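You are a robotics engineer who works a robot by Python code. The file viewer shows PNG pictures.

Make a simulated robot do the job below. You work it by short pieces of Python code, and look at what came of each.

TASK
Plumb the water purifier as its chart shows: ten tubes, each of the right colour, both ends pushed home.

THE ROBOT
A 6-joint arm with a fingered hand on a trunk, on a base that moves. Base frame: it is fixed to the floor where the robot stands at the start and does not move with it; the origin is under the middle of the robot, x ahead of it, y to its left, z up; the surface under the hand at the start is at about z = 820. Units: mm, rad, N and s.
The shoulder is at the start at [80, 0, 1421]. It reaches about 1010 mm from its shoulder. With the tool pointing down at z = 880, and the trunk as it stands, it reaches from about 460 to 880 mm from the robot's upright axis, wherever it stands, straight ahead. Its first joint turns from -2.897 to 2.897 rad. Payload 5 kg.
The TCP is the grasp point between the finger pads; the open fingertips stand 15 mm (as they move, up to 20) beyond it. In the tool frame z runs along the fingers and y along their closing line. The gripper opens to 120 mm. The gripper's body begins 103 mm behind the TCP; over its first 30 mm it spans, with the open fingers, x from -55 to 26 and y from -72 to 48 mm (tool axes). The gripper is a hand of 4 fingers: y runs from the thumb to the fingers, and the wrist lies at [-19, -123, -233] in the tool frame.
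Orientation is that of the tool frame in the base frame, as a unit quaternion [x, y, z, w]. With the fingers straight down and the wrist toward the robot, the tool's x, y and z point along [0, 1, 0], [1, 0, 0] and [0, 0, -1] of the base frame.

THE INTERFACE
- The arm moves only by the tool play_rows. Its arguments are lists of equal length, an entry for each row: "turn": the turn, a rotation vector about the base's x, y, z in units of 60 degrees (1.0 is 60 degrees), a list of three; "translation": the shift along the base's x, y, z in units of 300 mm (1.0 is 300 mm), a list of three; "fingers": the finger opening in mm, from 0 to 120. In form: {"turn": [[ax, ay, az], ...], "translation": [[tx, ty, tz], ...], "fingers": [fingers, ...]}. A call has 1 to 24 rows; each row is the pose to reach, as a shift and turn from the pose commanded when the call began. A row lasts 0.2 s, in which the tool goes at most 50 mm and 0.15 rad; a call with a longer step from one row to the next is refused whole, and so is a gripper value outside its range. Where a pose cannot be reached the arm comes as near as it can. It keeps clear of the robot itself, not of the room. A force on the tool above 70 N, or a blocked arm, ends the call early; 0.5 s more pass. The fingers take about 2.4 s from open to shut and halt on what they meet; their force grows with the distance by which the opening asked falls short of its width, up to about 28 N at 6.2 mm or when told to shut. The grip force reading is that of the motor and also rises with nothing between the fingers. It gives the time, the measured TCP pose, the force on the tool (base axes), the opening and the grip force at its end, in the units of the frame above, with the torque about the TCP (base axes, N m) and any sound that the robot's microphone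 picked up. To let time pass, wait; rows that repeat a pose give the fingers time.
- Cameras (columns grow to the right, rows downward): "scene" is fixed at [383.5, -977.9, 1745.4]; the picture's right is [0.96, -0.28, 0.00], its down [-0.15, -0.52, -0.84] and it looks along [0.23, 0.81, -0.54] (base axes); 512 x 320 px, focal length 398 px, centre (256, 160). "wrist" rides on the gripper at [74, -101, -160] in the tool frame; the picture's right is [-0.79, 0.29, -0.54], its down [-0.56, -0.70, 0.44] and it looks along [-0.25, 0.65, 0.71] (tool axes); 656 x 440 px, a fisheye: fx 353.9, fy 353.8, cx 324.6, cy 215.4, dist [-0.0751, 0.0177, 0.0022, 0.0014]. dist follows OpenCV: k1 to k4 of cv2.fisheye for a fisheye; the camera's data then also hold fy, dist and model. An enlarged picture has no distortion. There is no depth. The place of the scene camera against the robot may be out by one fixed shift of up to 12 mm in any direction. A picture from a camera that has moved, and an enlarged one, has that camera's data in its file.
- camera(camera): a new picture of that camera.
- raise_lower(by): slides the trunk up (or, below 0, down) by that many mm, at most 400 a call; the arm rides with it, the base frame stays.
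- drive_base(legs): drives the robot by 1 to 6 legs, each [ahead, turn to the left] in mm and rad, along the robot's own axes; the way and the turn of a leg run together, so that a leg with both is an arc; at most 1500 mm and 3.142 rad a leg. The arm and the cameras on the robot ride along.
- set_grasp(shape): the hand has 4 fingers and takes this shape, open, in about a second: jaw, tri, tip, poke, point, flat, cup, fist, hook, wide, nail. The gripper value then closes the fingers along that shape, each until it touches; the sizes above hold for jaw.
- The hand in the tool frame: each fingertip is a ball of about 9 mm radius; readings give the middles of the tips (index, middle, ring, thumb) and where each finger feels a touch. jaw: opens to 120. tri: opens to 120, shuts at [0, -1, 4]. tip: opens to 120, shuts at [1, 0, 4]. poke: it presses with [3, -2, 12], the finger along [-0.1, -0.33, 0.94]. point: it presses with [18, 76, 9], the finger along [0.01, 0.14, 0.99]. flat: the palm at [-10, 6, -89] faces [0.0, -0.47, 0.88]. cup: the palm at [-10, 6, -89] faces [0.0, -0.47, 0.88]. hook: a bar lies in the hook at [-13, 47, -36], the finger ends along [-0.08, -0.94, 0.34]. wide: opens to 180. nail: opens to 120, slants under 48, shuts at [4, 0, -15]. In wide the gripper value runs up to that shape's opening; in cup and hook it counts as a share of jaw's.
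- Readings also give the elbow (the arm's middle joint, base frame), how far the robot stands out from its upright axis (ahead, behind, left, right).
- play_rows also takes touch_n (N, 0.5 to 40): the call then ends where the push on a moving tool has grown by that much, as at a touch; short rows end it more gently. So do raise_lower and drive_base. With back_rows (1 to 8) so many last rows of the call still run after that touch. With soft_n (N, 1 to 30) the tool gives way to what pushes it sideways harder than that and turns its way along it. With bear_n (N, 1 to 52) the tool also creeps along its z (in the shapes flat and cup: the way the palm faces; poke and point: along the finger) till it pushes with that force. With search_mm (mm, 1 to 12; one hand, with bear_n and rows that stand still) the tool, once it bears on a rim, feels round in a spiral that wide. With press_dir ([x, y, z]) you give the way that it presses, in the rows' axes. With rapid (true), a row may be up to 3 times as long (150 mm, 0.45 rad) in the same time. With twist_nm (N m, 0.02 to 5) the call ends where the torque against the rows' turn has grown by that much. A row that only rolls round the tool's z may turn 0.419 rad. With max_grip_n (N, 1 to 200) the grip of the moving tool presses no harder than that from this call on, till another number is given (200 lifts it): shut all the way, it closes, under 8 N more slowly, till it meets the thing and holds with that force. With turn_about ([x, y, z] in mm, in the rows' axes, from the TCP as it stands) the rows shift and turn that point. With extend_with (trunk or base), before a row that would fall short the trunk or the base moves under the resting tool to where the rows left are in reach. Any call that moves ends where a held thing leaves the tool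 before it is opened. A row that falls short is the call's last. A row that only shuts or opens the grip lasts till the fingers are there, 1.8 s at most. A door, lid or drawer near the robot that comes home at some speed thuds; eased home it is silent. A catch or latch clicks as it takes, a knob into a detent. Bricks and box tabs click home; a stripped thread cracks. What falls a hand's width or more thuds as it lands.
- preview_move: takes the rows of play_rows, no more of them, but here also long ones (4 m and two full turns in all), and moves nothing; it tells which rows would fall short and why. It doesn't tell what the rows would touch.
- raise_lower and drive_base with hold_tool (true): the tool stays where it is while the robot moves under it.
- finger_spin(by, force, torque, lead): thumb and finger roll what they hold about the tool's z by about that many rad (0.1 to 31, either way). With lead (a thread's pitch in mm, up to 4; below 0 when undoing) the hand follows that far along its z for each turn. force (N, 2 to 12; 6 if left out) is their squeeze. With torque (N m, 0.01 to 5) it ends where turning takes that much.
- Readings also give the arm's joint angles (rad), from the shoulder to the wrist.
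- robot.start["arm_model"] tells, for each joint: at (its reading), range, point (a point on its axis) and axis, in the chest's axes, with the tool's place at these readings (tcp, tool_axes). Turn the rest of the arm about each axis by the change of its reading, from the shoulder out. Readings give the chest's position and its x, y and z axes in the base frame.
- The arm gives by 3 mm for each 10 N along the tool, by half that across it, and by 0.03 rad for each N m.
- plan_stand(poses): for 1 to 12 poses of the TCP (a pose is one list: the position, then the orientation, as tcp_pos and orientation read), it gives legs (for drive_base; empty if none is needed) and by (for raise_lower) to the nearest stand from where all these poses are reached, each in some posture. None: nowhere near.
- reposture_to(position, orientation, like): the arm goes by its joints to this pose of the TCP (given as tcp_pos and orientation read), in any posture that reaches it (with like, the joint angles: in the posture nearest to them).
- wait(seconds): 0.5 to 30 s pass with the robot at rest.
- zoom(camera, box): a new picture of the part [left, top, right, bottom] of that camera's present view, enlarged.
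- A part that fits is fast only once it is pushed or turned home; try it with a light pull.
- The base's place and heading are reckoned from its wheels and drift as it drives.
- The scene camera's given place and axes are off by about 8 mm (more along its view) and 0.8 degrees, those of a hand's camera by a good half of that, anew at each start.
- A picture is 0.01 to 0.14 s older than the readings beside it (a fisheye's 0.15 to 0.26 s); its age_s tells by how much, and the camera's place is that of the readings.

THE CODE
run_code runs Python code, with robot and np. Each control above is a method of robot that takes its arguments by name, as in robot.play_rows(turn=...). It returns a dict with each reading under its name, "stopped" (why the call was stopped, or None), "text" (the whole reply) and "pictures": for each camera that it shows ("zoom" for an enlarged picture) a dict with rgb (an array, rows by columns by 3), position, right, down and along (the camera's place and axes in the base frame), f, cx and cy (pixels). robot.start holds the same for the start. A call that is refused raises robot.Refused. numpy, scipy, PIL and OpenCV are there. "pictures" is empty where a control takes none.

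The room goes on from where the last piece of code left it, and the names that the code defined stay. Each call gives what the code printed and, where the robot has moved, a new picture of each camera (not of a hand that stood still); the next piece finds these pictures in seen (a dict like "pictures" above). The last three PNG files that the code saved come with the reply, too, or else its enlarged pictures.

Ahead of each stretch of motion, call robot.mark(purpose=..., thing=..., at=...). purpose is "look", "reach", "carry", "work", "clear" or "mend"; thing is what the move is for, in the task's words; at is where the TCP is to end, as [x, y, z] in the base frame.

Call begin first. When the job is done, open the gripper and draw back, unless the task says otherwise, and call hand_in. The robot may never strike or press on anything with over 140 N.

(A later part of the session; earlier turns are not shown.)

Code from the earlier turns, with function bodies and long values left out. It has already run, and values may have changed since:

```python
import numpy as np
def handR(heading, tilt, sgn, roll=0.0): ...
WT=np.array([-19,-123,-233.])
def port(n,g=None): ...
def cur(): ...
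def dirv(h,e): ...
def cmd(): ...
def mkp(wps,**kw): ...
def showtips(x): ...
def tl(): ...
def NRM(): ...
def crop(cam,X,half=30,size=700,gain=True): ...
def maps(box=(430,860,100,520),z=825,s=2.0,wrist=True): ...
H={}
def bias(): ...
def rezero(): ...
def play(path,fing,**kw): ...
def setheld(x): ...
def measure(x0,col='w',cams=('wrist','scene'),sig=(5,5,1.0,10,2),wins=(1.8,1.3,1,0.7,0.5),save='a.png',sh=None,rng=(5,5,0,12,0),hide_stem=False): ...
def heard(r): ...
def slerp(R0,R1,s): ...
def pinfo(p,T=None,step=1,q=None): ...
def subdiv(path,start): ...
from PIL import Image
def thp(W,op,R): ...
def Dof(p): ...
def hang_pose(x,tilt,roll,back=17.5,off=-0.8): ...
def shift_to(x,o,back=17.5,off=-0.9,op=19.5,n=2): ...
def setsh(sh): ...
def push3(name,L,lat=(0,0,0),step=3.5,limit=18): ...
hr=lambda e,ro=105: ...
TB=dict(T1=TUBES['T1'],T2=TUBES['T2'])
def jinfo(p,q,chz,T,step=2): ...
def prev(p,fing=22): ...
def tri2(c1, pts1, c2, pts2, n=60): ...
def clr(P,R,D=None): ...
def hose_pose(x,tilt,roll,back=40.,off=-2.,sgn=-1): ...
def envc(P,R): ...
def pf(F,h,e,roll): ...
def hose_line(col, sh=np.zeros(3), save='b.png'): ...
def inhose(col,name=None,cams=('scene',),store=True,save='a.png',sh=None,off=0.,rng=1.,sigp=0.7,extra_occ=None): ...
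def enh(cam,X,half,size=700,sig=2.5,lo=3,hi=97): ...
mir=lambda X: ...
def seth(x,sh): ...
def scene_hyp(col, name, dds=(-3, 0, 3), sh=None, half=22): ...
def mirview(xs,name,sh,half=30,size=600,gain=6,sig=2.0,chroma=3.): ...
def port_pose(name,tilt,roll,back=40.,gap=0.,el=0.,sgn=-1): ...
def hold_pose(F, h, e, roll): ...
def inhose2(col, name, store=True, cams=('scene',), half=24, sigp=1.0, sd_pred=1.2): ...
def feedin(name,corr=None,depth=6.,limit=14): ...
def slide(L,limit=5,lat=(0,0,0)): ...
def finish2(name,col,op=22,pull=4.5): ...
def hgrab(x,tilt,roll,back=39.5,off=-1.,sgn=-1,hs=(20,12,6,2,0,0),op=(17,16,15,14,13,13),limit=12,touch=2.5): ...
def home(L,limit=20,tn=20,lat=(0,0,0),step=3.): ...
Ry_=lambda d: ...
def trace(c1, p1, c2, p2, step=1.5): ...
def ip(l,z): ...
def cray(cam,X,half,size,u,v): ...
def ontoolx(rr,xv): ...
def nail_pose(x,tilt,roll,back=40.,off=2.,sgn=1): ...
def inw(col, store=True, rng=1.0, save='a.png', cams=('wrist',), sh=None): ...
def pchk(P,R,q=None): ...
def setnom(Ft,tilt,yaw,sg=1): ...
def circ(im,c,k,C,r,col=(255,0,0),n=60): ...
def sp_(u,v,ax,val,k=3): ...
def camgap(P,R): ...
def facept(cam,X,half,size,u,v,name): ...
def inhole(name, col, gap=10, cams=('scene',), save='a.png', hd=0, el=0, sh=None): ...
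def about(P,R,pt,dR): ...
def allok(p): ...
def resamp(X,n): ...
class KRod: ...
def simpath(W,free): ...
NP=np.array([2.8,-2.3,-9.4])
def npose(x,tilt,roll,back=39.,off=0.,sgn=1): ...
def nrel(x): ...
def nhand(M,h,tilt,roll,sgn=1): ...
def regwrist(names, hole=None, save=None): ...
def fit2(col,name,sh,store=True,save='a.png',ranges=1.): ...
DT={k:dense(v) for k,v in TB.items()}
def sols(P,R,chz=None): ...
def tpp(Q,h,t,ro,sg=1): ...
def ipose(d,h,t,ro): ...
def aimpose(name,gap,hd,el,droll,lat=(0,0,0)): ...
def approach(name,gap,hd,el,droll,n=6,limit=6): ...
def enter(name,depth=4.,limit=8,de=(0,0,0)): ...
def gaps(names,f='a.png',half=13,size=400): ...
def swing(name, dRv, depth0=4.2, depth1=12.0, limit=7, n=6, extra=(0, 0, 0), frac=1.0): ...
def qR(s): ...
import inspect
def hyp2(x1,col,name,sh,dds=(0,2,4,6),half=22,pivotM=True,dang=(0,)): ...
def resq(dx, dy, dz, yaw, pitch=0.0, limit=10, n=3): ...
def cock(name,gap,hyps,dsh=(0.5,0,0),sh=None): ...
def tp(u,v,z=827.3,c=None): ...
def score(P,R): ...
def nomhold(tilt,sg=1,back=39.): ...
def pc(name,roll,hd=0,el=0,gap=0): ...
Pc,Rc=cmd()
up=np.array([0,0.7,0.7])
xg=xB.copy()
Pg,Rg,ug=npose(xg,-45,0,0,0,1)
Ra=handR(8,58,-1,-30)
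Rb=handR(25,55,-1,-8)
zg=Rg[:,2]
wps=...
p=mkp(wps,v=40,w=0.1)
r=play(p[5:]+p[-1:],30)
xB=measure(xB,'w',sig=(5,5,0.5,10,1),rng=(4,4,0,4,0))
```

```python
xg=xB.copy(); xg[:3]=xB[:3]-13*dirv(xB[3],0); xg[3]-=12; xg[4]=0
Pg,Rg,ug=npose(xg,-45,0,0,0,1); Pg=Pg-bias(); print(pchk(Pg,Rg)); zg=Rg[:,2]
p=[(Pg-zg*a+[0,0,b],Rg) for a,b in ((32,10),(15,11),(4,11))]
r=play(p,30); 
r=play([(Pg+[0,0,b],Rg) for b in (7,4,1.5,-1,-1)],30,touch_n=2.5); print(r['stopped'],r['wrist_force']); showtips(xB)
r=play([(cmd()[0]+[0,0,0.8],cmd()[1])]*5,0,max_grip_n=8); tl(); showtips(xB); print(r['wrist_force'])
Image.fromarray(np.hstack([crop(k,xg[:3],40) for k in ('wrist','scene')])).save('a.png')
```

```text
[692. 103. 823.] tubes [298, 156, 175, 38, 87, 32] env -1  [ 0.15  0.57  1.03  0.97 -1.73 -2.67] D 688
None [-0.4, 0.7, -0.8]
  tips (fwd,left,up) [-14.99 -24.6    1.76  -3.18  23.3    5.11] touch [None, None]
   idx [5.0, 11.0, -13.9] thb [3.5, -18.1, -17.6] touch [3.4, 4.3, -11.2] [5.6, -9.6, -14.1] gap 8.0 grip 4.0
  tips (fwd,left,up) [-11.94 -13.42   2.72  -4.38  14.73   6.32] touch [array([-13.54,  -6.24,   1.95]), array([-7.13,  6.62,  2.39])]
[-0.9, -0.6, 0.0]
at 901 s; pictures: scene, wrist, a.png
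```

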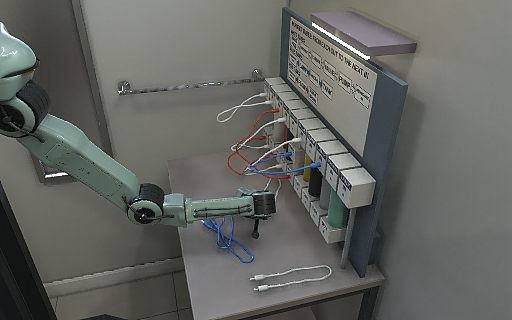

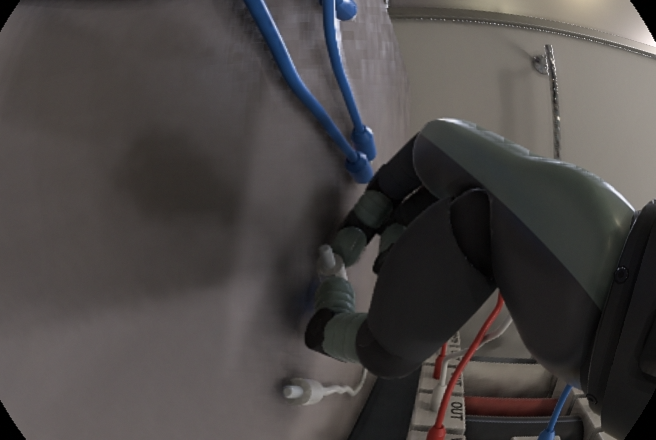

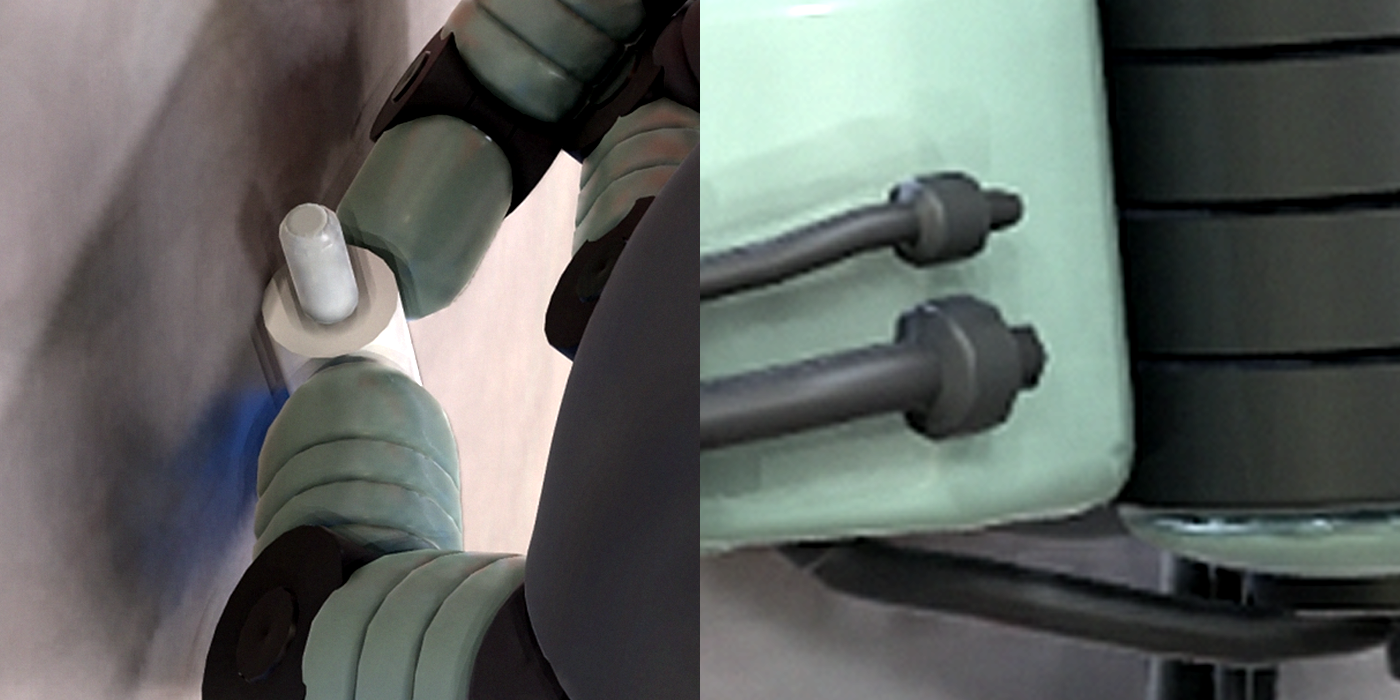

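```python
for F,hd in (((690,-110),200),((690,-110),220),((680,-80),200),((680,-80),220),((700,-140),220),((675,-100),180),((690,-60),220),((690,-120),230)):
    x=np.array([F[0],F[1],827.3,hd,0.]); 
    for t in (20,):
        P,R,up=npose(x,t,0,39,0,1); print(F,hd,t,pchk(P,R),score(P,R)[0].round(),sols(P,R))
```

```text
(690, -110) 200 20 [725. -95. 818.] tubes [444, 295, 326, 167, 174, 59] env -66 NO [ 0.22  0.95  0.53  0.35 -2.01 -1.98] D 859 -66.0 []
(690, -110) 220 20 [718. -84. 818.] tubes [421, 271, 298, 139, 154, 25] env -79 NO [ 0.14  0.95  0.53  0.2  -2.01 -2.26] D 860 -79.0 []
(680, -80) 200 20 [715. -65. 818.] tubes [417, 267, 296, 140, 147, 37] env -56 NO [ 0.19  0.94  0.53  0.37 -2.01 -1.94] D 844 -56.0 []
(680, -80) 220 20 [708. -54. 818.] tubes [394, 244, 269, 111, 128, 16] env -69 NO [ 0.11  0.94  0.53  0.22 -2.01 -2.22] D 847 -69.0 []
(700, -140) 220 20 [ 728. -114.  818.] tubes [449, 299, 328, 168, 180, 42] env -89 NO [ 0.18  1.12  0.19  0.17 -1.82 -2.33] D 874 -89.0 []
(675, -100) 180 20 [713. -98. 818.] tubes [463, 313, 348, 180, 198, 94] env -12 NO [ 0.29  0.93  0.53  0.5  -1.94 -1.7 ] D 826 -12.0 []
(690, -60) 220 20 [718. -34. 818.] tubes [376, 227, 248, 95, 106, 20] env -79 NO [ 0.08  0.95  0.53  0.23 -2.01 -2.19] D 855 -79.0 []
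(690, -120) 230 20 [713. -89. 818.] tubes [415, 264, 300, 119, 159, 19] env -77 NO [ 0.12  0.95  0.53  0.1  -2.01 -2.42] D 856 -77.0 []
at 901 s; pictures: none, as the robot has not moved
```

```python
for hd in (130,150,165,180,195):
  for F in ((650,-40),(660,-80),(680,-110),(700,-60),(650,-170),(560,-180)):
    x=np.array([F[0],F[1],827.3,hd,0.]); P,R,up=npose(x,16,0,39,0,1); e,t=score(P,R); s=sols(P,R,1270)
    print(F,hd,'env %.0f tubes %.0f'%(e,t),'D %.0f'%np.linalg.norm(P+R@WT-[80,0,1270]),s[:1])
```

```text
(650, -40) 130 env 8 tubes 119 D 639 [[0.36, 0.6, 1.32, 0.7, -1.74, -0.78, 101]]
(660, -80) 130 env 8 tubes 139 D 661 [[0.42, 0.67, 1.2, 0.7, -1.73, -0.86, 112]]
(680, -110) 130 env 8 tubes 154 D 690 [[0.45, 0.76, 1.02, 0.7, -1.69, -0.93, 133]]
(700, -60) 130 env 8 tubes 119 D 689 [[0.36, 0.76, 1.03, 0.69, -1.64, -0.87, 116]]
(650, -170) 130 env 8 tubes 193 D 692 [[0.55, 0.77, 1.01, 0.71, -1.75, -1.01, 137]]
(560, -180) 130 env 8 tubes 222 D 628 [[0.65, 0.57, 1.37, 0.75, -1.93, -0.97, 111]]
(650, -40) 150 env 8 tubes 93 D 689 [[0.32, 0.76, 1.03, 0.72, -1.83, -1.1, 105]]
(660, -80) 150 env 8 tubes 126 D 711 [[0.37, 0.84, 0.87, 0.7, -1.81, -1.19, 97]]
(680, -110) 150 env 8 tubes 143 D 739 [[0.4, 0.99, 0.57, 0.68, -1.71, -1.31, 79]]
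(700, -60) 150 env 8 tubes 98 D 740 [[0.33, 1.0, 0.56, 0.69, -1.66, -1.26, 59]]
(650, -170) 150 env 8 tubes 174 D 738 [[0.5, 0.98, 0.58, 0.67, -1.77, -1.38, 118]]
(560, -180) 150 env 8 tubes 199 D 670 []
(650, -40) 165 env 8 tubes 67 D 722 [[0.28, 0.89, 0.78, 0.68, -1.88, -1.35, 64]]
(660, -80) 165 env 8 tubes 100 D 742 [[0.33, 1.01, 0.53, 0.65, -1.81, -1.48, 58]]
(680, -110) 165 env 8 tubes 126 D 769 []
(700, -60) 165 env 8 tubes 79 D 772 []
(650, -170) 165 env 8 tubes 161 D 766 []
(560, -180) 165 env 8 tubes 183 D 695 []
(650, -40) 180 env 8 tubes 39 D 748 [[0.23, 1.07, 0.41, 0.59, -1.85, -1.65, 28]]
(660, -80) 180 env 8 tubes 73 D 766 []
(680, -110) 180 env 1 tubes 100 D 793 []
(700, -60) 180 env -28 tubes 57 D 798 []
(650, -170) 180 env 8 tubes 149 D 786 []
(560, -180) 180 env 8 tubes 168 D 712 []
(650, -40) 195 env -6 tubes 16 D 766 []
(660, -80) 195 env -16 tubes 44 D 783 []
(680, -110) 195 env -36 tubes 69 D 808 []
(700, -60) 195 env -56 tubes 31 D 816 []
(650, -170) 195 env 8 tubes 122 D 798 []
(560, -180) 195 env 8 tubes 143 D 721 []
at 901 s; pictures: none, as the robot has not moved
```

```python
Pc,Rc=cmd(); M0=Pc+Rc@NP; print(M0)
def dp(x,y,z,h,t): R=handR(h,t,1,0); return np.array([x,y,z],float)-R@NP,R
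z0=M0[2]
wps=[dp(M0[0]-3,M0[1]-6,z0+5,-137,-45),dp(682,50,z0+8,-150,-43),dp(688,5,z0+8,-178,-38),dp(692,-22,z0+8,-208,-33),dp(690,-28,z0+3,-232,-28)]
p=mkp(wps,v=18,w=0.11); print(len(p),allok(p)); pinfo(p,TB,3)
if allok(p):
    robot.mark(purpose='carry',thing='white tube, out from under the loops',at=p[-1][0].round().tolist())
    r=play(p+p[-1:],0,max_grip_n=8); tl(); print(r['stopped'],r['wrist_force'],heard(r))
    maps((480,900,-300,300),825,1.6,wrist=False)
```

```text
[687.15  94.86 827.52]
18 True
0  [691.  98. 825.] [ 0.16  0.56  1.06  0.97 -1.73 -2.65] arm 129 env 1 
3  [689.  53. 830.] [ 0.22  0.45  1.28  0.95 -1.65 -2.42] arm 131 env 7 
6  [694.  21. 830.] [ 0.24  0.36  1.45  0.86 -1.49 -2.14] arm 125 env 8 
9  [697.  -4. 830.] [ 0.22  0.29  1.57  0.71 -1.34 -1.84] arm 127 env 8 
12  [699. -22. 829.] [ 0.17  0.24  1.65  0.5  -1.21 -1.48] arm 130 env 8 
15  [697. -30. 825.] [ 0.1   0.23  1.68  0.24 -1.14 -1.07] arm 131 env 5 
17  [696. -32. 824.] [ 0.08  0.23  1.68  0.14 -1.14 -0.91] arm 131 env 4 
   idx [7.3, 4.0, -14.9] thb [2.8, -9.2, -16.4] touch None None gap 0.1 grip 8.2
stopped in row 14: the held thing left the tool; the commanded pose is now the measured one [-0.6, -0.4, 0.1] []
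at 904 s; pictures: scene, wrist, map.png
```

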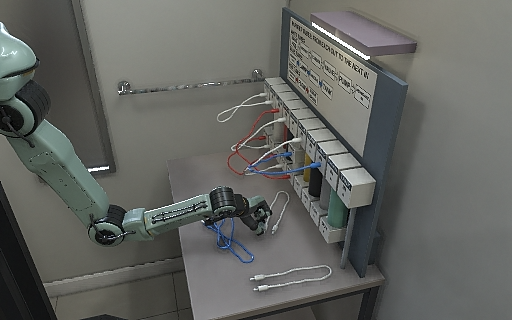

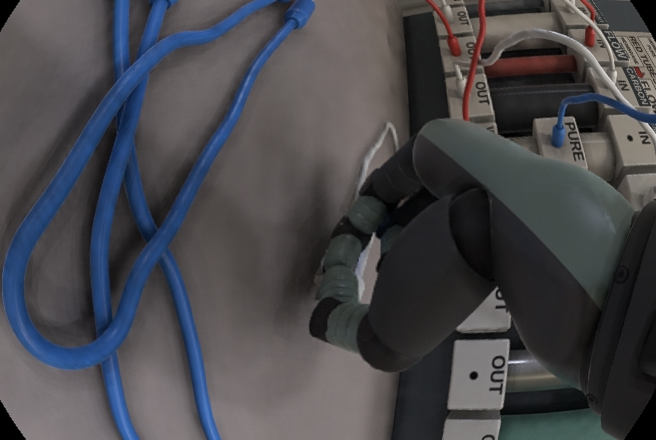

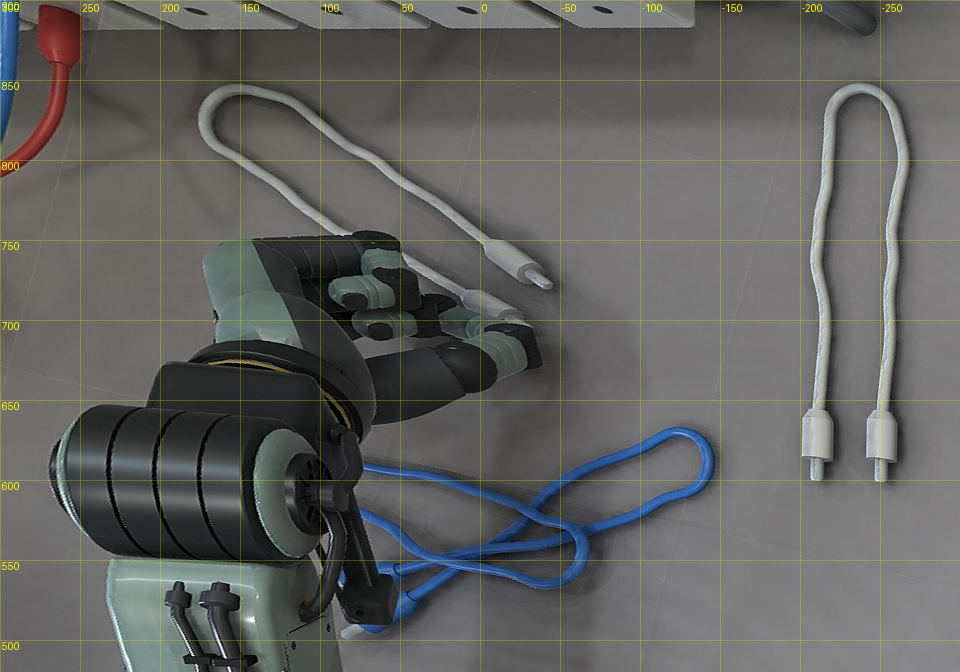

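```python
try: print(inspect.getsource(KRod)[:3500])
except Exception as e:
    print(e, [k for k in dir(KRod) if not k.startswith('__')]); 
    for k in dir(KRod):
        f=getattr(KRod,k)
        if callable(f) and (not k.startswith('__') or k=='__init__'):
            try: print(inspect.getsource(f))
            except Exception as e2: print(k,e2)
print(cur()[0])
```

```text
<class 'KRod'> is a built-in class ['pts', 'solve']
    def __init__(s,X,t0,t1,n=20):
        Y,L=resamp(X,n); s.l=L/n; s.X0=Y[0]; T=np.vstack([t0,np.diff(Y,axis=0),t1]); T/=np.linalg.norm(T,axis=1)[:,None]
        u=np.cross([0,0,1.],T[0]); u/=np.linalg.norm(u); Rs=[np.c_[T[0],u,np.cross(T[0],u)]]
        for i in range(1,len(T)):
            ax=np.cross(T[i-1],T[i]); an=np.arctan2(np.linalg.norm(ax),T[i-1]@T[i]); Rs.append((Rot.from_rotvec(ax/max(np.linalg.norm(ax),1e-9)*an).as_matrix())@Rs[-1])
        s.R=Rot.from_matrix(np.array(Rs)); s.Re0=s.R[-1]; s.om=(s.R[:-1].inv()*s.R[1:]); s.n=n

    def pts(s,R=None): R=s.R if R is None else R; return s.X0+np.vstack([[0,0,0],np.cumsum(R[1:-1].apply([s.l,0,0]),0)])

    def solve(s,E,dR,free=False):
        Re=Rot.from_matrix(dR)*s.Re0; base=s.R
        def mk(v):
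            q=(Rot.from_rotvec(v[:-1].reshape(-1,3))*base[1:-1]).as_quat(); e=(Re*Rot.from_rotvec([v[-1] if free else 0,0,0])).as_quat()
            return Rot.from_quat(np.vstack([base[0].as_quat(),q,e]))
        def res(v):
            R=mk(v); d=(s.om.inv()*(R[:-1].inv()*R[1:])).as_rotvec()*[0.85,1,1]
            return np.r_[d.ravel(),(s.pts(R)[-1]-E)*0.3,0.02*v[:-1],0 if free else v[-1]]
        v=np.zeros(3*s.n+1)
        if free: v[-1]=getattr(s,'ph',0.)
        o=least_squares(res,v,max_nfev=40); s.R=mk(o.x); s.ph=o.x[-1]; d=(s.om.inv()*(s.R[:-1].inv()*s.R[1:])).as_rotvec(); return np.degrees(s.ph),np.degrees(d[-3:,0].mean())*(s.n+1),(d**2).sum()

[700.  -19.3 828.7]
at 904 s; pictures: none, as the robot has not moved
```

```python
xW=np.array([613,-210,827.3,180,0.])
for t in (0,8,16,22):
    for dh in (0,-12):
        x=xW.copy(); x[:3]=xW[:3]-39*dirv(180,0); x[3]+=dh
        P,R,up=npose(x,t,0,0,0,1)
        print(t,dh,[(cz,round(np.linalg.norm(P+R@WT-[80,0,cz])),sols(P,R,cz)[:1]) for cz in (1200,1280,1350)])
nomhold(46,-1)
for ro in (0,-20,-40): print(pc('t6',ro))
for F,hd in (((640,-80),-80),((660,-100),-70),((620,-60),-100)):
    x=np.array([F[0],F[1],827.3,hd,0.]); P,R,up=npose(x,45,0,39,0,-1); print(F,hd,pchk(P,R),score(P,R),sols(P,R))
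```

```text
0 0 [(1200, 696, []), (1280, 717, [[0.51, 0.88, 0.81, 0.61, -1.96, -1.92, 132]]), (1350, 743, [[0.51, 0.93, 0.5, 0.56, -1.75, -2.07, 132]])]
0 -12 [(1200, 675, []), (1280, 697, [[0.53, 0.8, 0.97, 0.65, -1.92, -1.71, 153]]), (1350, 723, [[0.53, 0.8, 0.75, 0.62, -1.75, -1.84, 156]])]
8 0 [(1200, 723, []), (1280, 745, [[0.49, 1.04, 0.46, 0.53, -1.9, -1.94, 105]]), (1350, 770, [])]
8 -12 [(1200, 705, []), (1280, 727, [[0.51, 0.92, 0.72, 0.61, -1.91, -1.7, 131]]), (1350, 752, [])]
16 0 [(1200, 751, []), (1280, 773, []), (1350, 798, [])]
16 -12 [(1200, 735, []), (1280, 757, []), (1350, 782, [])]
22 0 [(1200, 772, []), (1280, 794, []), (1350, 819, [])]
22 -12 [(1200, 757, []), (1280, 779, []), (1350, 805, [])]
t6 roll 0: env 14 cam 186 tubes [29, 228, 25] D 600 [[0.21, 0.78, 1.5, 0.79, -1.61, -1.74, 161]]
t6 roll -20: env 14 cam 189 tubes [15, 217, 36] D 587 [[0.1, 0.81, 1.56, 0.45, -1.72, -1.86, 179]]
t6 roll -40: env 14 cam 193 tubes [11, 204, 49] D 584 [[-0.02, 0.81, 1.57, 0.09, -1.77, -2.02, 183]]
(640, -80) -80 [637. -50. 823.] tubes [291, 186, 266, 78, 155, 96] env -1  [-0.19  0.1   1.74 -0.68 -1.14 -0.2 ] D 543 (np.float64(5.068124086713169), np.float64(77.94542075212144)) [[-0.19, 0.1, 1.74, -0.68, -1.14, -0.2, 113]]
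(660, -100) -70 [652. -71. 823.] tubes [337, 226, 286, 95, 170, 101] env -1  [-0.07  0.07  1.77 -0.47 -0.99 -0.47] D 534 (np.float64(5.068124086713169), np.float64(95.41183192473595)) [[-0.07, 0.07, 1.77, -0.47, -0.99, -0.47, 113]]
(620, -60) -100 [628. -30. 823.] tubes [217, 112, 196, 52, 118, 80] env -1  [-0.3   0.24  1.56 -0.9  -1.43  0.16] D 588 (np.float64(5.068124086713169), np.float64(51.78667701064582)) [[-0.3, 0.24, 1.56, -0.9, -1.43, 0.16, 112]]
at 904 s; pictures: none, as the robot has not moved
```

```python
xA=measure(np.r_[728,-30,827.3,-122,0],'w',cams=('scene',),sig=(5,5,0.3,10,1),save='a.png')
xB=np.r_[703,-15,827.3,-122,0]
for nm,x0 in (('A',xA),('B',xB)):
  for t in (-35,-25,-15,-5):
    for dh in (0,-15):
        x=x0.copy(); x[:3]=x0[:3]-39*dirv(x0[3],0); x[3]+=dh
        P,R,up=npose(x,t,0,0,0,1); e,tt=score(P,R)
        print(nm,t,dh,'env %.0f tubes %.0f'%(e,tt),[(cz,round(np.linalg.norm(P+R@WT-[80,0,cz])),sols(P,R,cz)[:1]) for cz in (1270,1350)])
```

```text
plug [ 728.62  -33.69  827.31 -125.64   -0.07] [(0.95, 85)] sd [0.13 0.32 0.3  0.2  0.36]
A -35 0 env 7 tubes 49 [(1270, 764, []), (1350, 794, [])]
A -35 -15 env 7 tubes 54 [(1270, 726, [[0.24, 0.89, 0.72, 0.85, -1.81, -2.58, 58]]), (1350, 757, [])]
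A -25 0 env -13 tubes 19 [(1270, 773, []), (1350, 801, [])]
A -25 -15 env 8 tubes 23 [(1270, 741, [[0.2, 1.02, 0.52, 0.72, -1.8, -2.53, 30]]), (1350, 770, [])]
A -15 0 env -35 tubes -1 [(1270, 787, []), (1350, 813, [])]
A -15 -15 env -6 tubes 2 [(1270, 762, []), (1350, 789, [])]
A -5 0 env -57 tubes -6 [(1270, 804, []), (1350, 829, [])]
A -5 -15 env -36 tubes -6 [(1270, 786, []), (1350, 812, [])]
B -35 0 env 7 tubes 33 [(1270, 744, [[0.2, 1.01, 0.48, 0.75, -1.93, -2.88, 32]]), (1350, 774, [])]
B -35 -15 env 7 tubes 40 [(1270, 706, [[0.22, 0.8, 0.9, 0.86, -1.9, -2.54, 75]]), (1350, 738, [[0.22, 0.85, 0.58, 0.81, -1.71, -2.75, 75]])]
B -25 0 env 7 tubes 3 [(1270, 751, []), (1350, 779, [])]
B -25 -15 env 8 tubes 9 [(1270, 720, [[0.18, 0.89, 0.78, 0.74, -1.93, -2.47, 49]]), (1350, 750, [[0.18, 1.0, 0.31, 0.69, -1.65, -2.71, 49]])]
B -15 0 env -13 tubes -9 [(1270, 763, []), (1350, 790, [])]
B -15 -15 env 8 tubes -12 [(1270, 739, [[0.13, 1.01, 0.55, 0.61, -1.91, -2.44, 21]]), (1350, 767, [])]
B -5 0 env -34 tubes 5 [(1270, 780, []), (1350, 806, [])]
B -5 -15 env -15 tubes -10 [(1270, 763, []), (1350, 789, [])]
at 904 s; pictures: a.png
```

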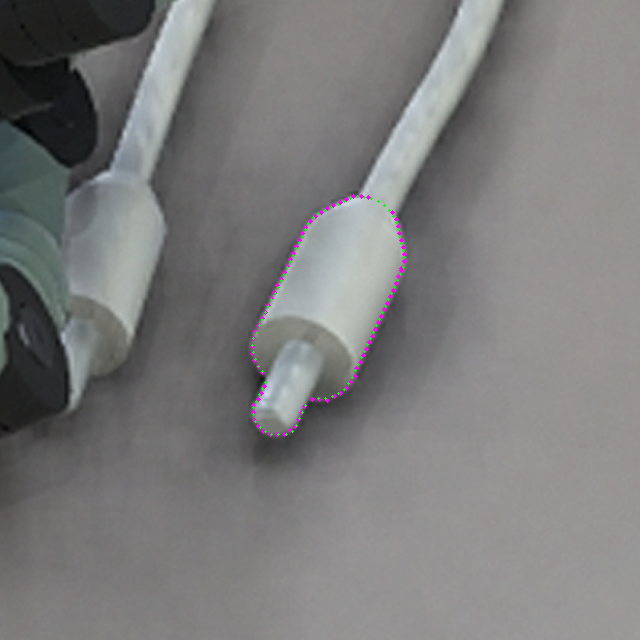

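```python
Pc,Rc=cmd(); M0=Pc+Rc@NP; print(M0, np.degrees(np.arctan2(Rc[1,0],Rc[0,0])))
kx=np.array([-2.6,-1.2,0])   # scene frame to the arm's readings
zt=828.3
def dq(x,y,z,h,t): P,R=dp(x,y,z,h,t); return P+kx,R
p=[dq(M0[0]+2,M0[1]+1,M0[2]+8,153,-32),dq(701,-24,848,150,-27),dq(710,-34,847,147,-22),dq(711,-35,838,146,-20),dq(711,-35,zt+1,146,-20),dq(711,-35,zt,146,-20)]
p2=[dq(700,-27,zt,144,-20),dq(687,-16,zt,140,-20),dq(675,-3,zt,135,-20),dq(664,11,zt,130,-20),dq(656,24,zt,126,-20),dq(656,24,zt,126,-20)]
print(allok(p+p2)); pinfo(p+p2,TB,2)
robot.mark(purpose='mend',thing='part the two plugs of the white tube',at=p2[-1][0].round().tolist())
r=play(subdiv(p,cmd()),0,max_grip_n=3,touch_n=3); print(r['stopped'],r['wrist_force'])
Image.fromarray(np.hstack([crop(k,np.array([712,-25,830.]),60) for k in ('wrist','scene')])).save('a.png')
```

```text
[691.24 -18.39 835.37] 155.36740035038375
True
0  [698. -20. 837.] [ 0.17  0.26  1.66  0.49 -1.25 -1.45] arm 134 env 16 
2  [714. -37. 839.] [ 0.2   0.38  1.54  0.48 -1.35 -1.29] arm 143 env 20 
4  [715. -38. 821.] [ 0.2   0.39  1.48  0.48 -1.32 -1.28] arm 138 env 3 
6  [703. -30. 820.] [ 0.18  0.35  1.53  0.45 -1.31 -1.23] arm 135 env 2 
8  [678.  -7. 820.] [ 0.11  0.25  1.67  0.32 -1.27 -1.  ] arm 134 env 2 
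10  [659.  19. 820.] [ 0.01  0.19  1.76  0.14 -1.24 -0.75] arm 136 env 2 
11  [659.  19. 820.] [ 0.01  0.19  1.76  0.14 -1.24 -0.75] arm 136 env 2 
None [0.2, 0.2, 0.2]
at 907 s; pictures: scene, wrist, a.png
```

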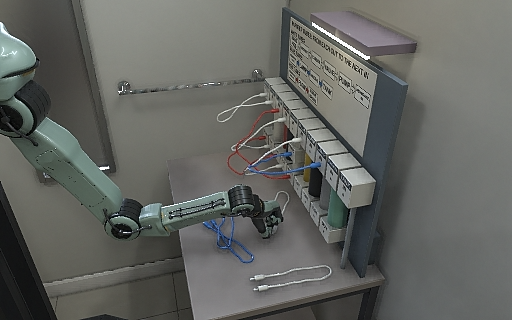

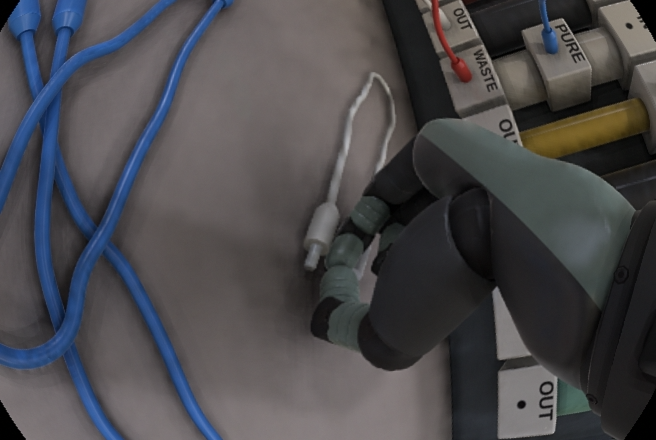

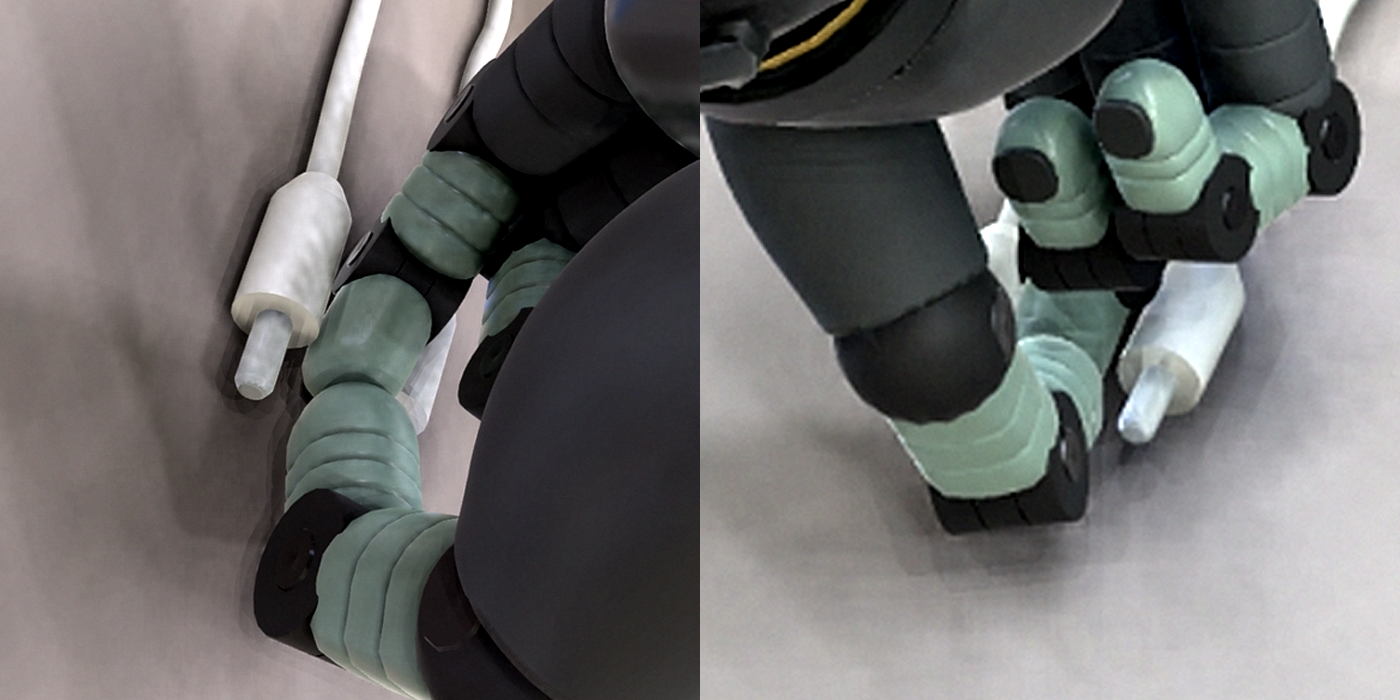

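```python
r=play(p2,0,max_grip_n=3); print(r['stopped'],r['wrist_force'])
maps((480,900,-300,300),825,1.6,wrist=False)
```

```text
None [-0.2, -0.4, -0.4]
at 909 s; pictures: scene, wrist, map.png
```

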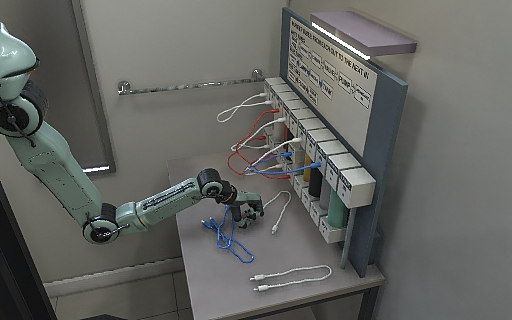

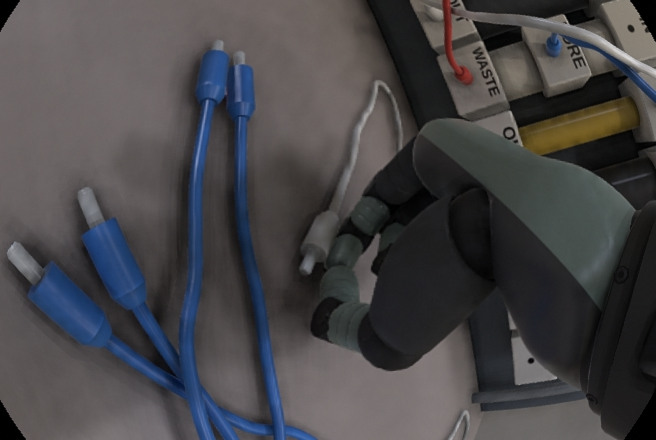

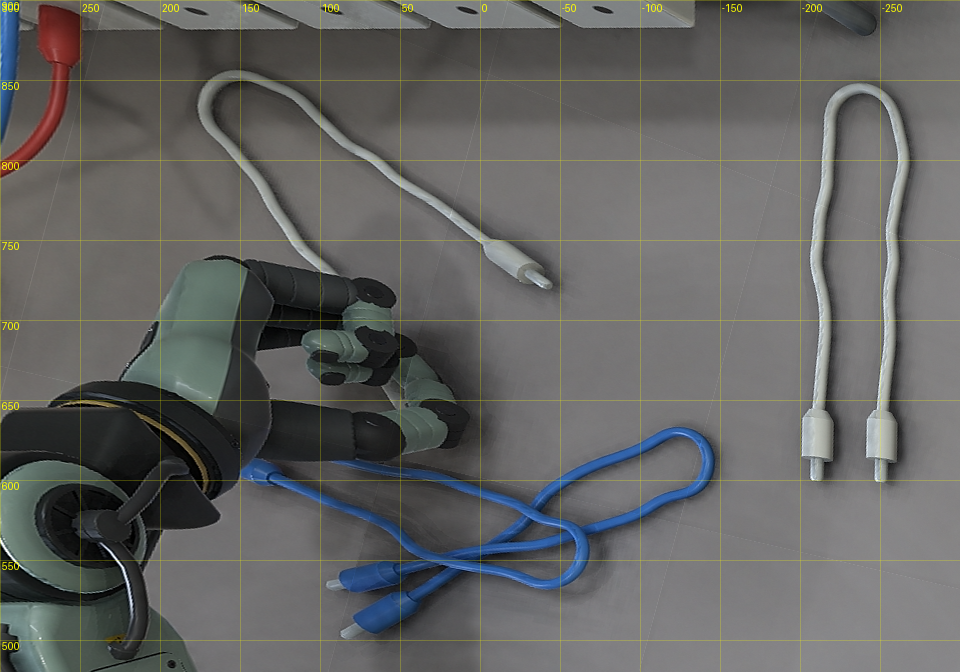

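```python
xB=measure(np.r_[653,45,827.3,-150,0],'w',cams=('wrist',),sig=(5,5,0.3,10,1),rng=(10,10,0,12,0))
for t in (-35,-28,-20,-12):
    for dh in (0,-12):
        x=xB.copy(); x[:3]=xB[:3]-39*dirv(xB[3],0); x[3]+=dh; x[4]=0
        P,R,up=npose(x,t,0,0,0,1); e,tt=score(P,R)
        print(t,dh,'env %.0f tubes %.0f'%(e,tt),round(Dof([(P,R)])),sols(P,R)[:1])
```

```text
plug [ 642.84   39.3   827.34 -147.82    0.16] [(0.99, 73)] sd [0.37 0.07 0.29 0.31 0.34]
-35 0 env 7 tubes 36 661 [[0.17, 0.51, 1.2, 0.87, -1.73, -2.38, 141]]
-35 -12 env 7 tubes 39 631 [[0.17, 0.42, 1.36, 0.85, -1.61, -2.19, 130]]
-28 0 env 7 tubes 10 671 [[0.15, 0.57, 1.14, 0.8, -1.78, -2.3, 132]]
-28 -12 env 7 tubes 23 644 [[0.15, 0.48, 1.29, 0.79, -1.67, -2.11, 140]]
-20 0 env 8 tubes -18 687 [[0.12, 0.64, 1.04, 0.72, -1.82, -2.23, 106]]
-20 -12 env 8 tubes -4 662 [[0.12, 0.56, 1.19, 0.73, -1.74, -2.03, 133]]
-12 0 env 9 tubes -37 706 [[0.09, 0.73, 0.9, 0.65, -1.85, -2.18, 80]]
-12 -12 env 9 tubes -29 685 [[0.1, 0.64, 1.06, 0.68, -1.78, -1.97, 103]]
at 909 s; pictures: a.png
```

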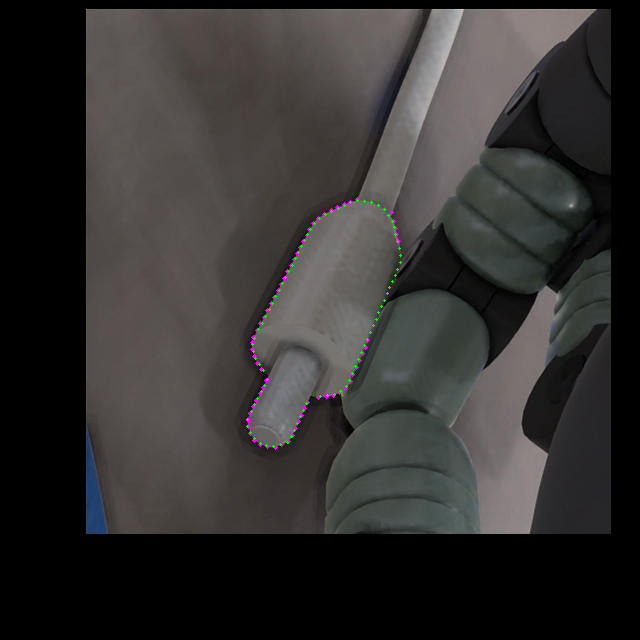

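```python
Pc,Rc=cmd(); M0=Pc+Rc@NP
Mg=xB[:3]-39*dirv(xB[3],0)+[4,-4,0]
robot.mark(purpose='reach',thing='white tube for VALVE OUT, hose behind its plug',at=Mg.round().tolist())
wps=[dp(M0[0]+3,M0[1]-3,M0[2]+14,130,-22),dp(M0[0]+8,M0[1]+8,858,160,-29),dp(Mg[0],Mg[1],853,206,-32)]
p=mkp(wps,v=25,w=0.13); print(len(p),allok(p)); pinfo(p,TB,3)
r=play(p+p[-1:],[0,0,4,8,12]+[17]*(len(p)-4)); print(r['stopped'],r['wrist_force'])
xB=measure(xB,'w',cams=('wrist',),sig=(5,5,0.3,10,1),rng=(8,16,0,12,0)); nrel(xB)
```

```text
13 True
0  [660.  19. 826.] [ 0.01  0.19  1.78  0.16 -1.25 -0.79] arm 139 env 8 
3  [666.  25. 844.] [ 0.08  0.21  1.78  0.39 -1.31 -1.2 ] arm 143 env 25 
6  [672.  37. 850.] [ 0.14  0.27  1.69  0.63 -1.44 -1.6 ] arm 140 env 30 T3 30
9  [680.  51. 848.] [ 0.17  0.4   1.49  0.79 -1.62 -1.96] arm 141 env 27 T3 25
12  [685.  61. 847.] [ 0.17  0.51  1.3   0.84 -1.74 -2.2 ] arm 149 env 26 T3 23 T6 25
None [-1.2, 0.1, 0.3]
plug [ 646.25   39.64  827.37 -146.3     0.26] [(1.0, 88)] sd [0.14 0.37 0.29 0.28 0.31]
  pocket: 36.9 behind, -6.0 to +y, 25.4 above; tilt -32 yaw -7
at 911 s; pictures: scene, wrist, a.png
```

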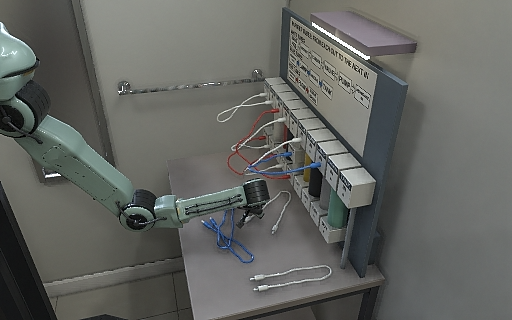

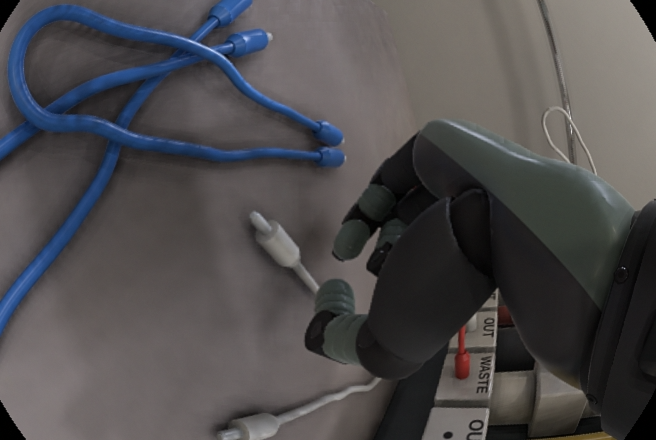

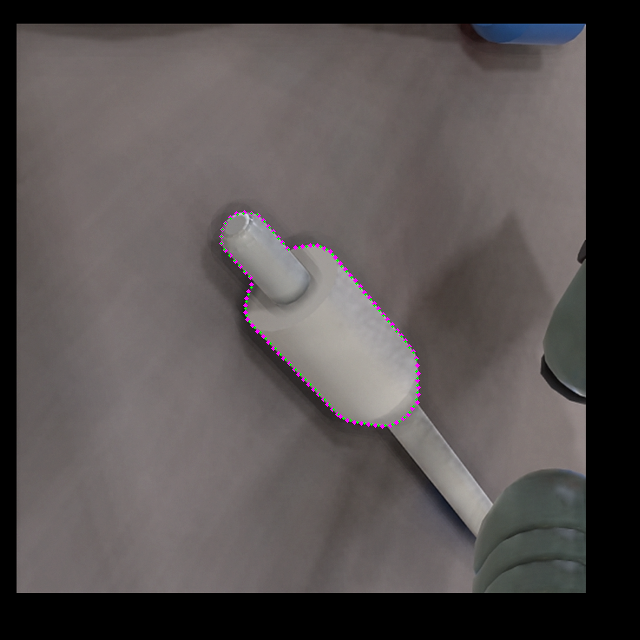

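```python
def npick(x,tilt,sgn=1,back=39.,dh=0.,op=16,roll=0.,grip=6,rows=6):
    xx=np.array(x,float); xx[:3]=xx[:3]-back*dirv(x[3],0); xx[3]+=dh; xx[4]=0; P,R,up=npose(xx,tilt,roll,0,0,sgn); P=P-bias(); h=(cmd()[0]-P)[2]
    p=subdiv([(P+[0,0,max(10,h*0.55)],R),(P+[0,0,8],R)],cmd()); assert allok(p+[(P,R)]); r=play(p,op)
    r=play([(P+[0,0,b],R) for b in (4,1,-2,-5,-7)],op,touch_n=3); print(' down',r['stopped'] and r['stopped'][:17],r['wrist_force']); showtips(x)
    r=play([cmd()]*rows,0,max_grip_n=grip,bear_n=3,press_dir=[0,0,-1]); tl(); showtips(x); rezero(); t=np.array(r['fingertips']); print(' tips apart %.1f'%np.linalg.norm(t[0]-t[3]),r['wrist_force']); setheld(x); nrel(x)
npick(xB,-31,1,back=42,dh=-6)
Image.fromarray(np.hstack([crop(k,xB[:3]-30*dirv(xB[3],0),40) for k in ('wrist','scene')])).save('a.png')
```

```text
down stopped in row 5: [0.6, 0.9, 1.3]
  tips (fwd,left,up) [-40.49 -19.27   3.54 -37.05  16.06   5.67] touch [array([-41.03, -14.2 ,  -6.3 ]), None]
   idx [6.1, 7.6, -13.8] thb [2.5, -11.3, -16.1] touch [9.7, 3.0, -5.4] None gap 0.2 grip 6.2
  tips (fwd,left,up) [-38.89 -10.62   2.71 -38.78   8.39   6.5 ] touch [array([-39.59,  -5.93,  -6.35]), None]
 tips apart 19.4 [0.4, -0.1, 3.5]
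  pocket: 42.9 behind, 0.2 to +y, 0.6 above; tilt -31 yaw -6
at 916 s; pictures: scene, wrist, a.png
```

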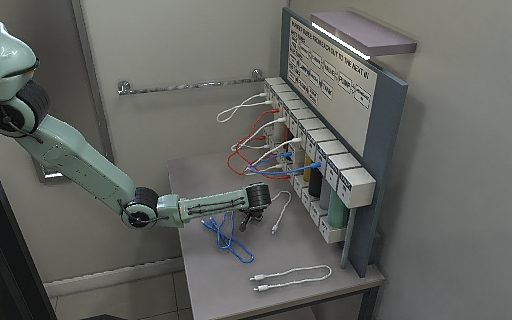

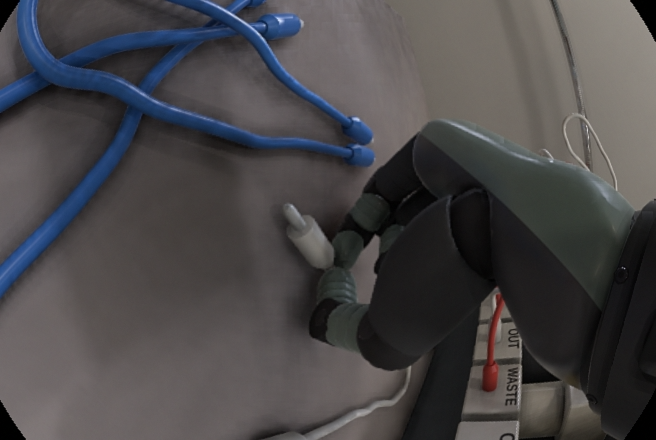

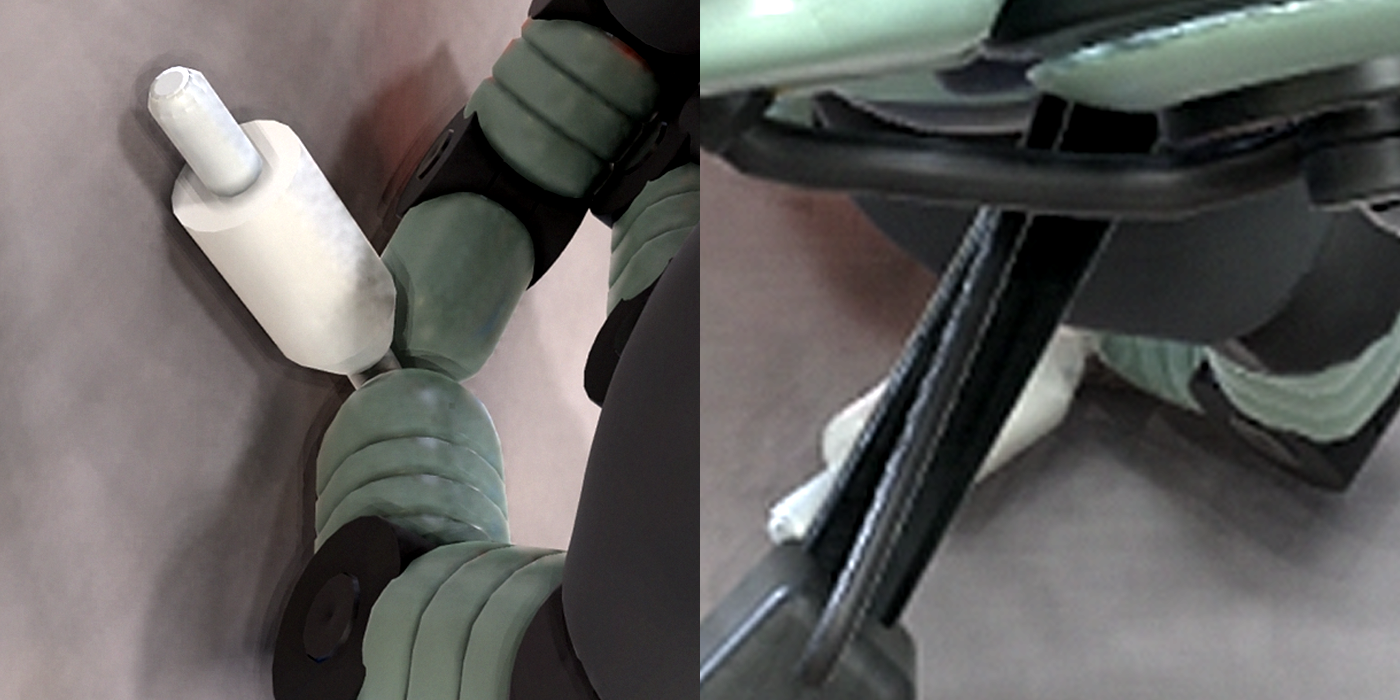

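```python
Pc,Rc=cmd(); M0=Pc+Rc@NP; print(M0)
z=M0[2]+2.2
robot.mark(purpose='carry',thing='white tube for VALVE OUT, turned on the table for an insertion grip',at=[690,-10,822])
p=mkp([dp(M0[0]-1,M0[1]-3,z+1,205,-31),dp(682,25,z+1,178,-26),dp(688,-8,z,148,-14)],v=20,w=0.12)
p2=[dp(688,-8,z,147,t) for t in (-14,-7,0,7,14,21,21)]
print(allok(p+p2)); pinfo(p+p2,TB,3)
r=play(p,0,max_grip_n=6); tl(); print(r['stopped'],r['wrist_force'])
if not r['stopped']:
    r=play(p2,5); tl(); print(r['stopped'],r['wrist_force'])
    xB=measure(np.r_[np.array([688,-8,827.3])+41*dirv(160,0),160,0],'w',cams=('wrist',),sig=(5,5,1.0,10,3),rng=(8,10,0,18,0)); nrel(xB); showtips(xB)
```

```text
[681.81  63.63 827.78]
True
0  [687.  66. 823.] [ 0.15  0.51  1.23  0.82 -1.69 -2.23] arm 144 env 2 T6 22
3  [688.  40. 824.] [ 0.17  0.42  1.4   0.76 -1.57 -1.93] arm 137 env 4 
6  [690.  15. 823.] [ 0.18  0.38  1.48  0.65 -1.47 -1.59] arm 136 env 4 
9  [693.  -6. 822.] [ 0.18  0.39  1.49  0.53 -1.42 -1.26] arm 139 env 4 
12  [693.  -8. 821.] [ 0.19  0.45  1.4   0.55 -1.49 -1.17] arm 143 env 4 
15  [690.  -6. 820.] [ 0.24  0.67  0.98  0.68 -1.62 -1.11] arm 114 env 5 
17  [689.  -6. 820.] [ 0.26  0.77  0.77  0.72 -1.63 -1.12] arm 93 env 5 
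   idx [5.8, 7.6, -14.5] thb [3.4, -11.6, -16.5] touch None None gap 0.2 grip 2.9
None [-0.1, 0.3, -0.5]
   idx [5.7, 11.5, -15.7] thb [3.1, -12.7, -15.2] touch None None gap 5.7 grip 0.0
None [0.6, 0.4, -0.1]
plug [646.74  -7.72 828.01 181.54  -0.76] [(1.0, 103)] sd [0.15 0.37 0.74 0.69 1.36]
  pocket: 40.8 behind, -3.0 to +y, -0.5 above; tilt 18 yaw -32
  tips (fwd,left,up) [-48.29  -8.63   6.41 -36.44  12.59   5.05] touch [None, None]
at 920 s; pictures: scene, wrist, a.png
```

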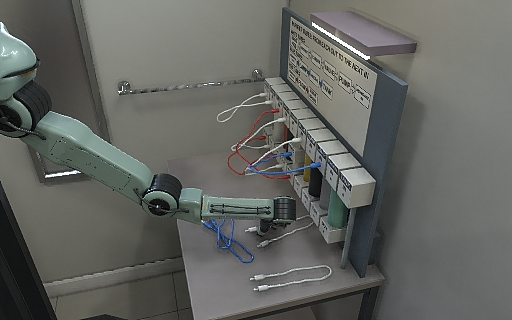

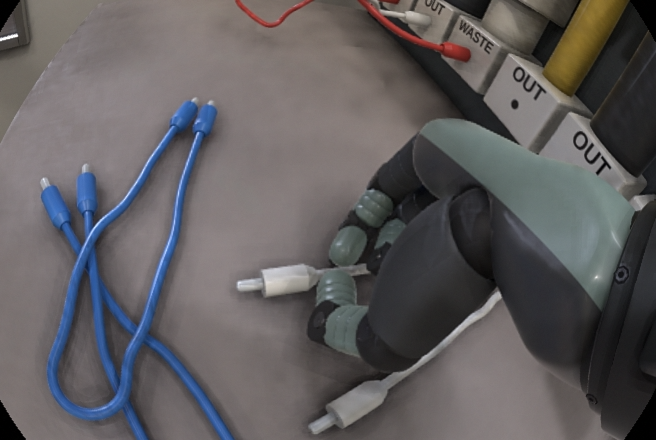

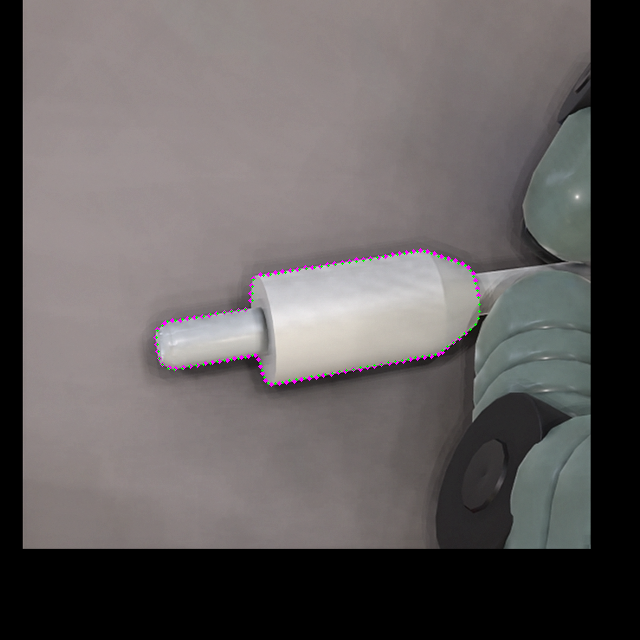

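```python
for hd,t in ((158,20),(162,19),(165,18)):
    P,R=dp(687,-7,828,hd,t); print(hd,t,pchk(P,R),sols(P,R))
P,R=dp(686.5,-7,827.5,160,20)
p=subdiv([(P,R)],cmd()); print(allok(p))
if allok(p):
    r=play(p,6); 
    r=play([(P+[0,0,b],R) for b in (-1.5,-4,-6)],6,touch_n=3); print(r['stopped'],r['wrist_force']); showtips(xB)
    r=play([cmd()]*4,0,max_grip_n=6,bear_n=3,press_dir=[0,0,-1]); tl(); rezero(); t=np.array(r['fingertips']); print(' tips apart %.1f'%np.linalg.norm(t[0]-t[3]),r['wrist_force'])
    xB=measure(np.r_[xB[:3],175,0],'w',cams=('wrist',),sig=(5,5,1.0,10,3),rng=(5,8,0,12,0)); nrel(xB); showtips(xB); setheld(xB)
```

```text
158 20 [687.  -5. 818.] tubes [391, 238, 265, 109, 133, 43] env 3  [ 0.23  0.89  0.53  0.69 -1.63 -1.33] D 740 [[0.23, 0.89, 0.53, 0.69, -1.63, -1.33, 68]]
162 19 [687.  -5. 818.] tubes [387, 235, 264, 105, 131, 37] env 3  [ 0.22  0.93  0.45  0.67 -1.63 -1.42] D 745 [[0.22, 0.93, 0.45, 0.67, -1.63, -1.42, 61]]
165 18 [687.  -5. 818.] tubes [385, 233, 263, 103, 129, 33] env 3  [ 0.22  0.96  0.4   0.66 -1.62 -1.48] D 747 [[0.22, 0.96, 0.4, 0.66, -1.62, -1.48, 57]]
True
stopped in row 3: the force on the tool changed by as much as was asked; the commanded pose now lies on the row's line, as far along as the tool got [-0.1, -0.3, 1.0]
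  tips (fwd,left,up) [-45.35 -14.15   0.72 -38.24  12.06   2.92] touch [None, array([-41.2 ,   5.54,  -8.45])]
   idx [6.0, 9.2, -13.5] thb [3.5, -9.7, -15.9] touch None [-2.2, -2.7, -5.1] gap 0.1 grip 5.6
 tips apart 19.2 [0.9, -1.4, 3.2]
plug [646.36   0.04 827.59 168.92   0.34] [(1.0, 109)] sd [0.1  0.36 0.58 0.59 0.91]
  pocket: 40.8 behind, -1.0 to +y, -3.4 above; tilt 19 yaw -9
  tips (fwd,left,up) [-40.98 -10.62   1.61 -41.16   8.55   2.98] touch [None, array([-44.01,   1.87,  -9.08])]
at 924 s; pictures: scene, wrist, a.png
```

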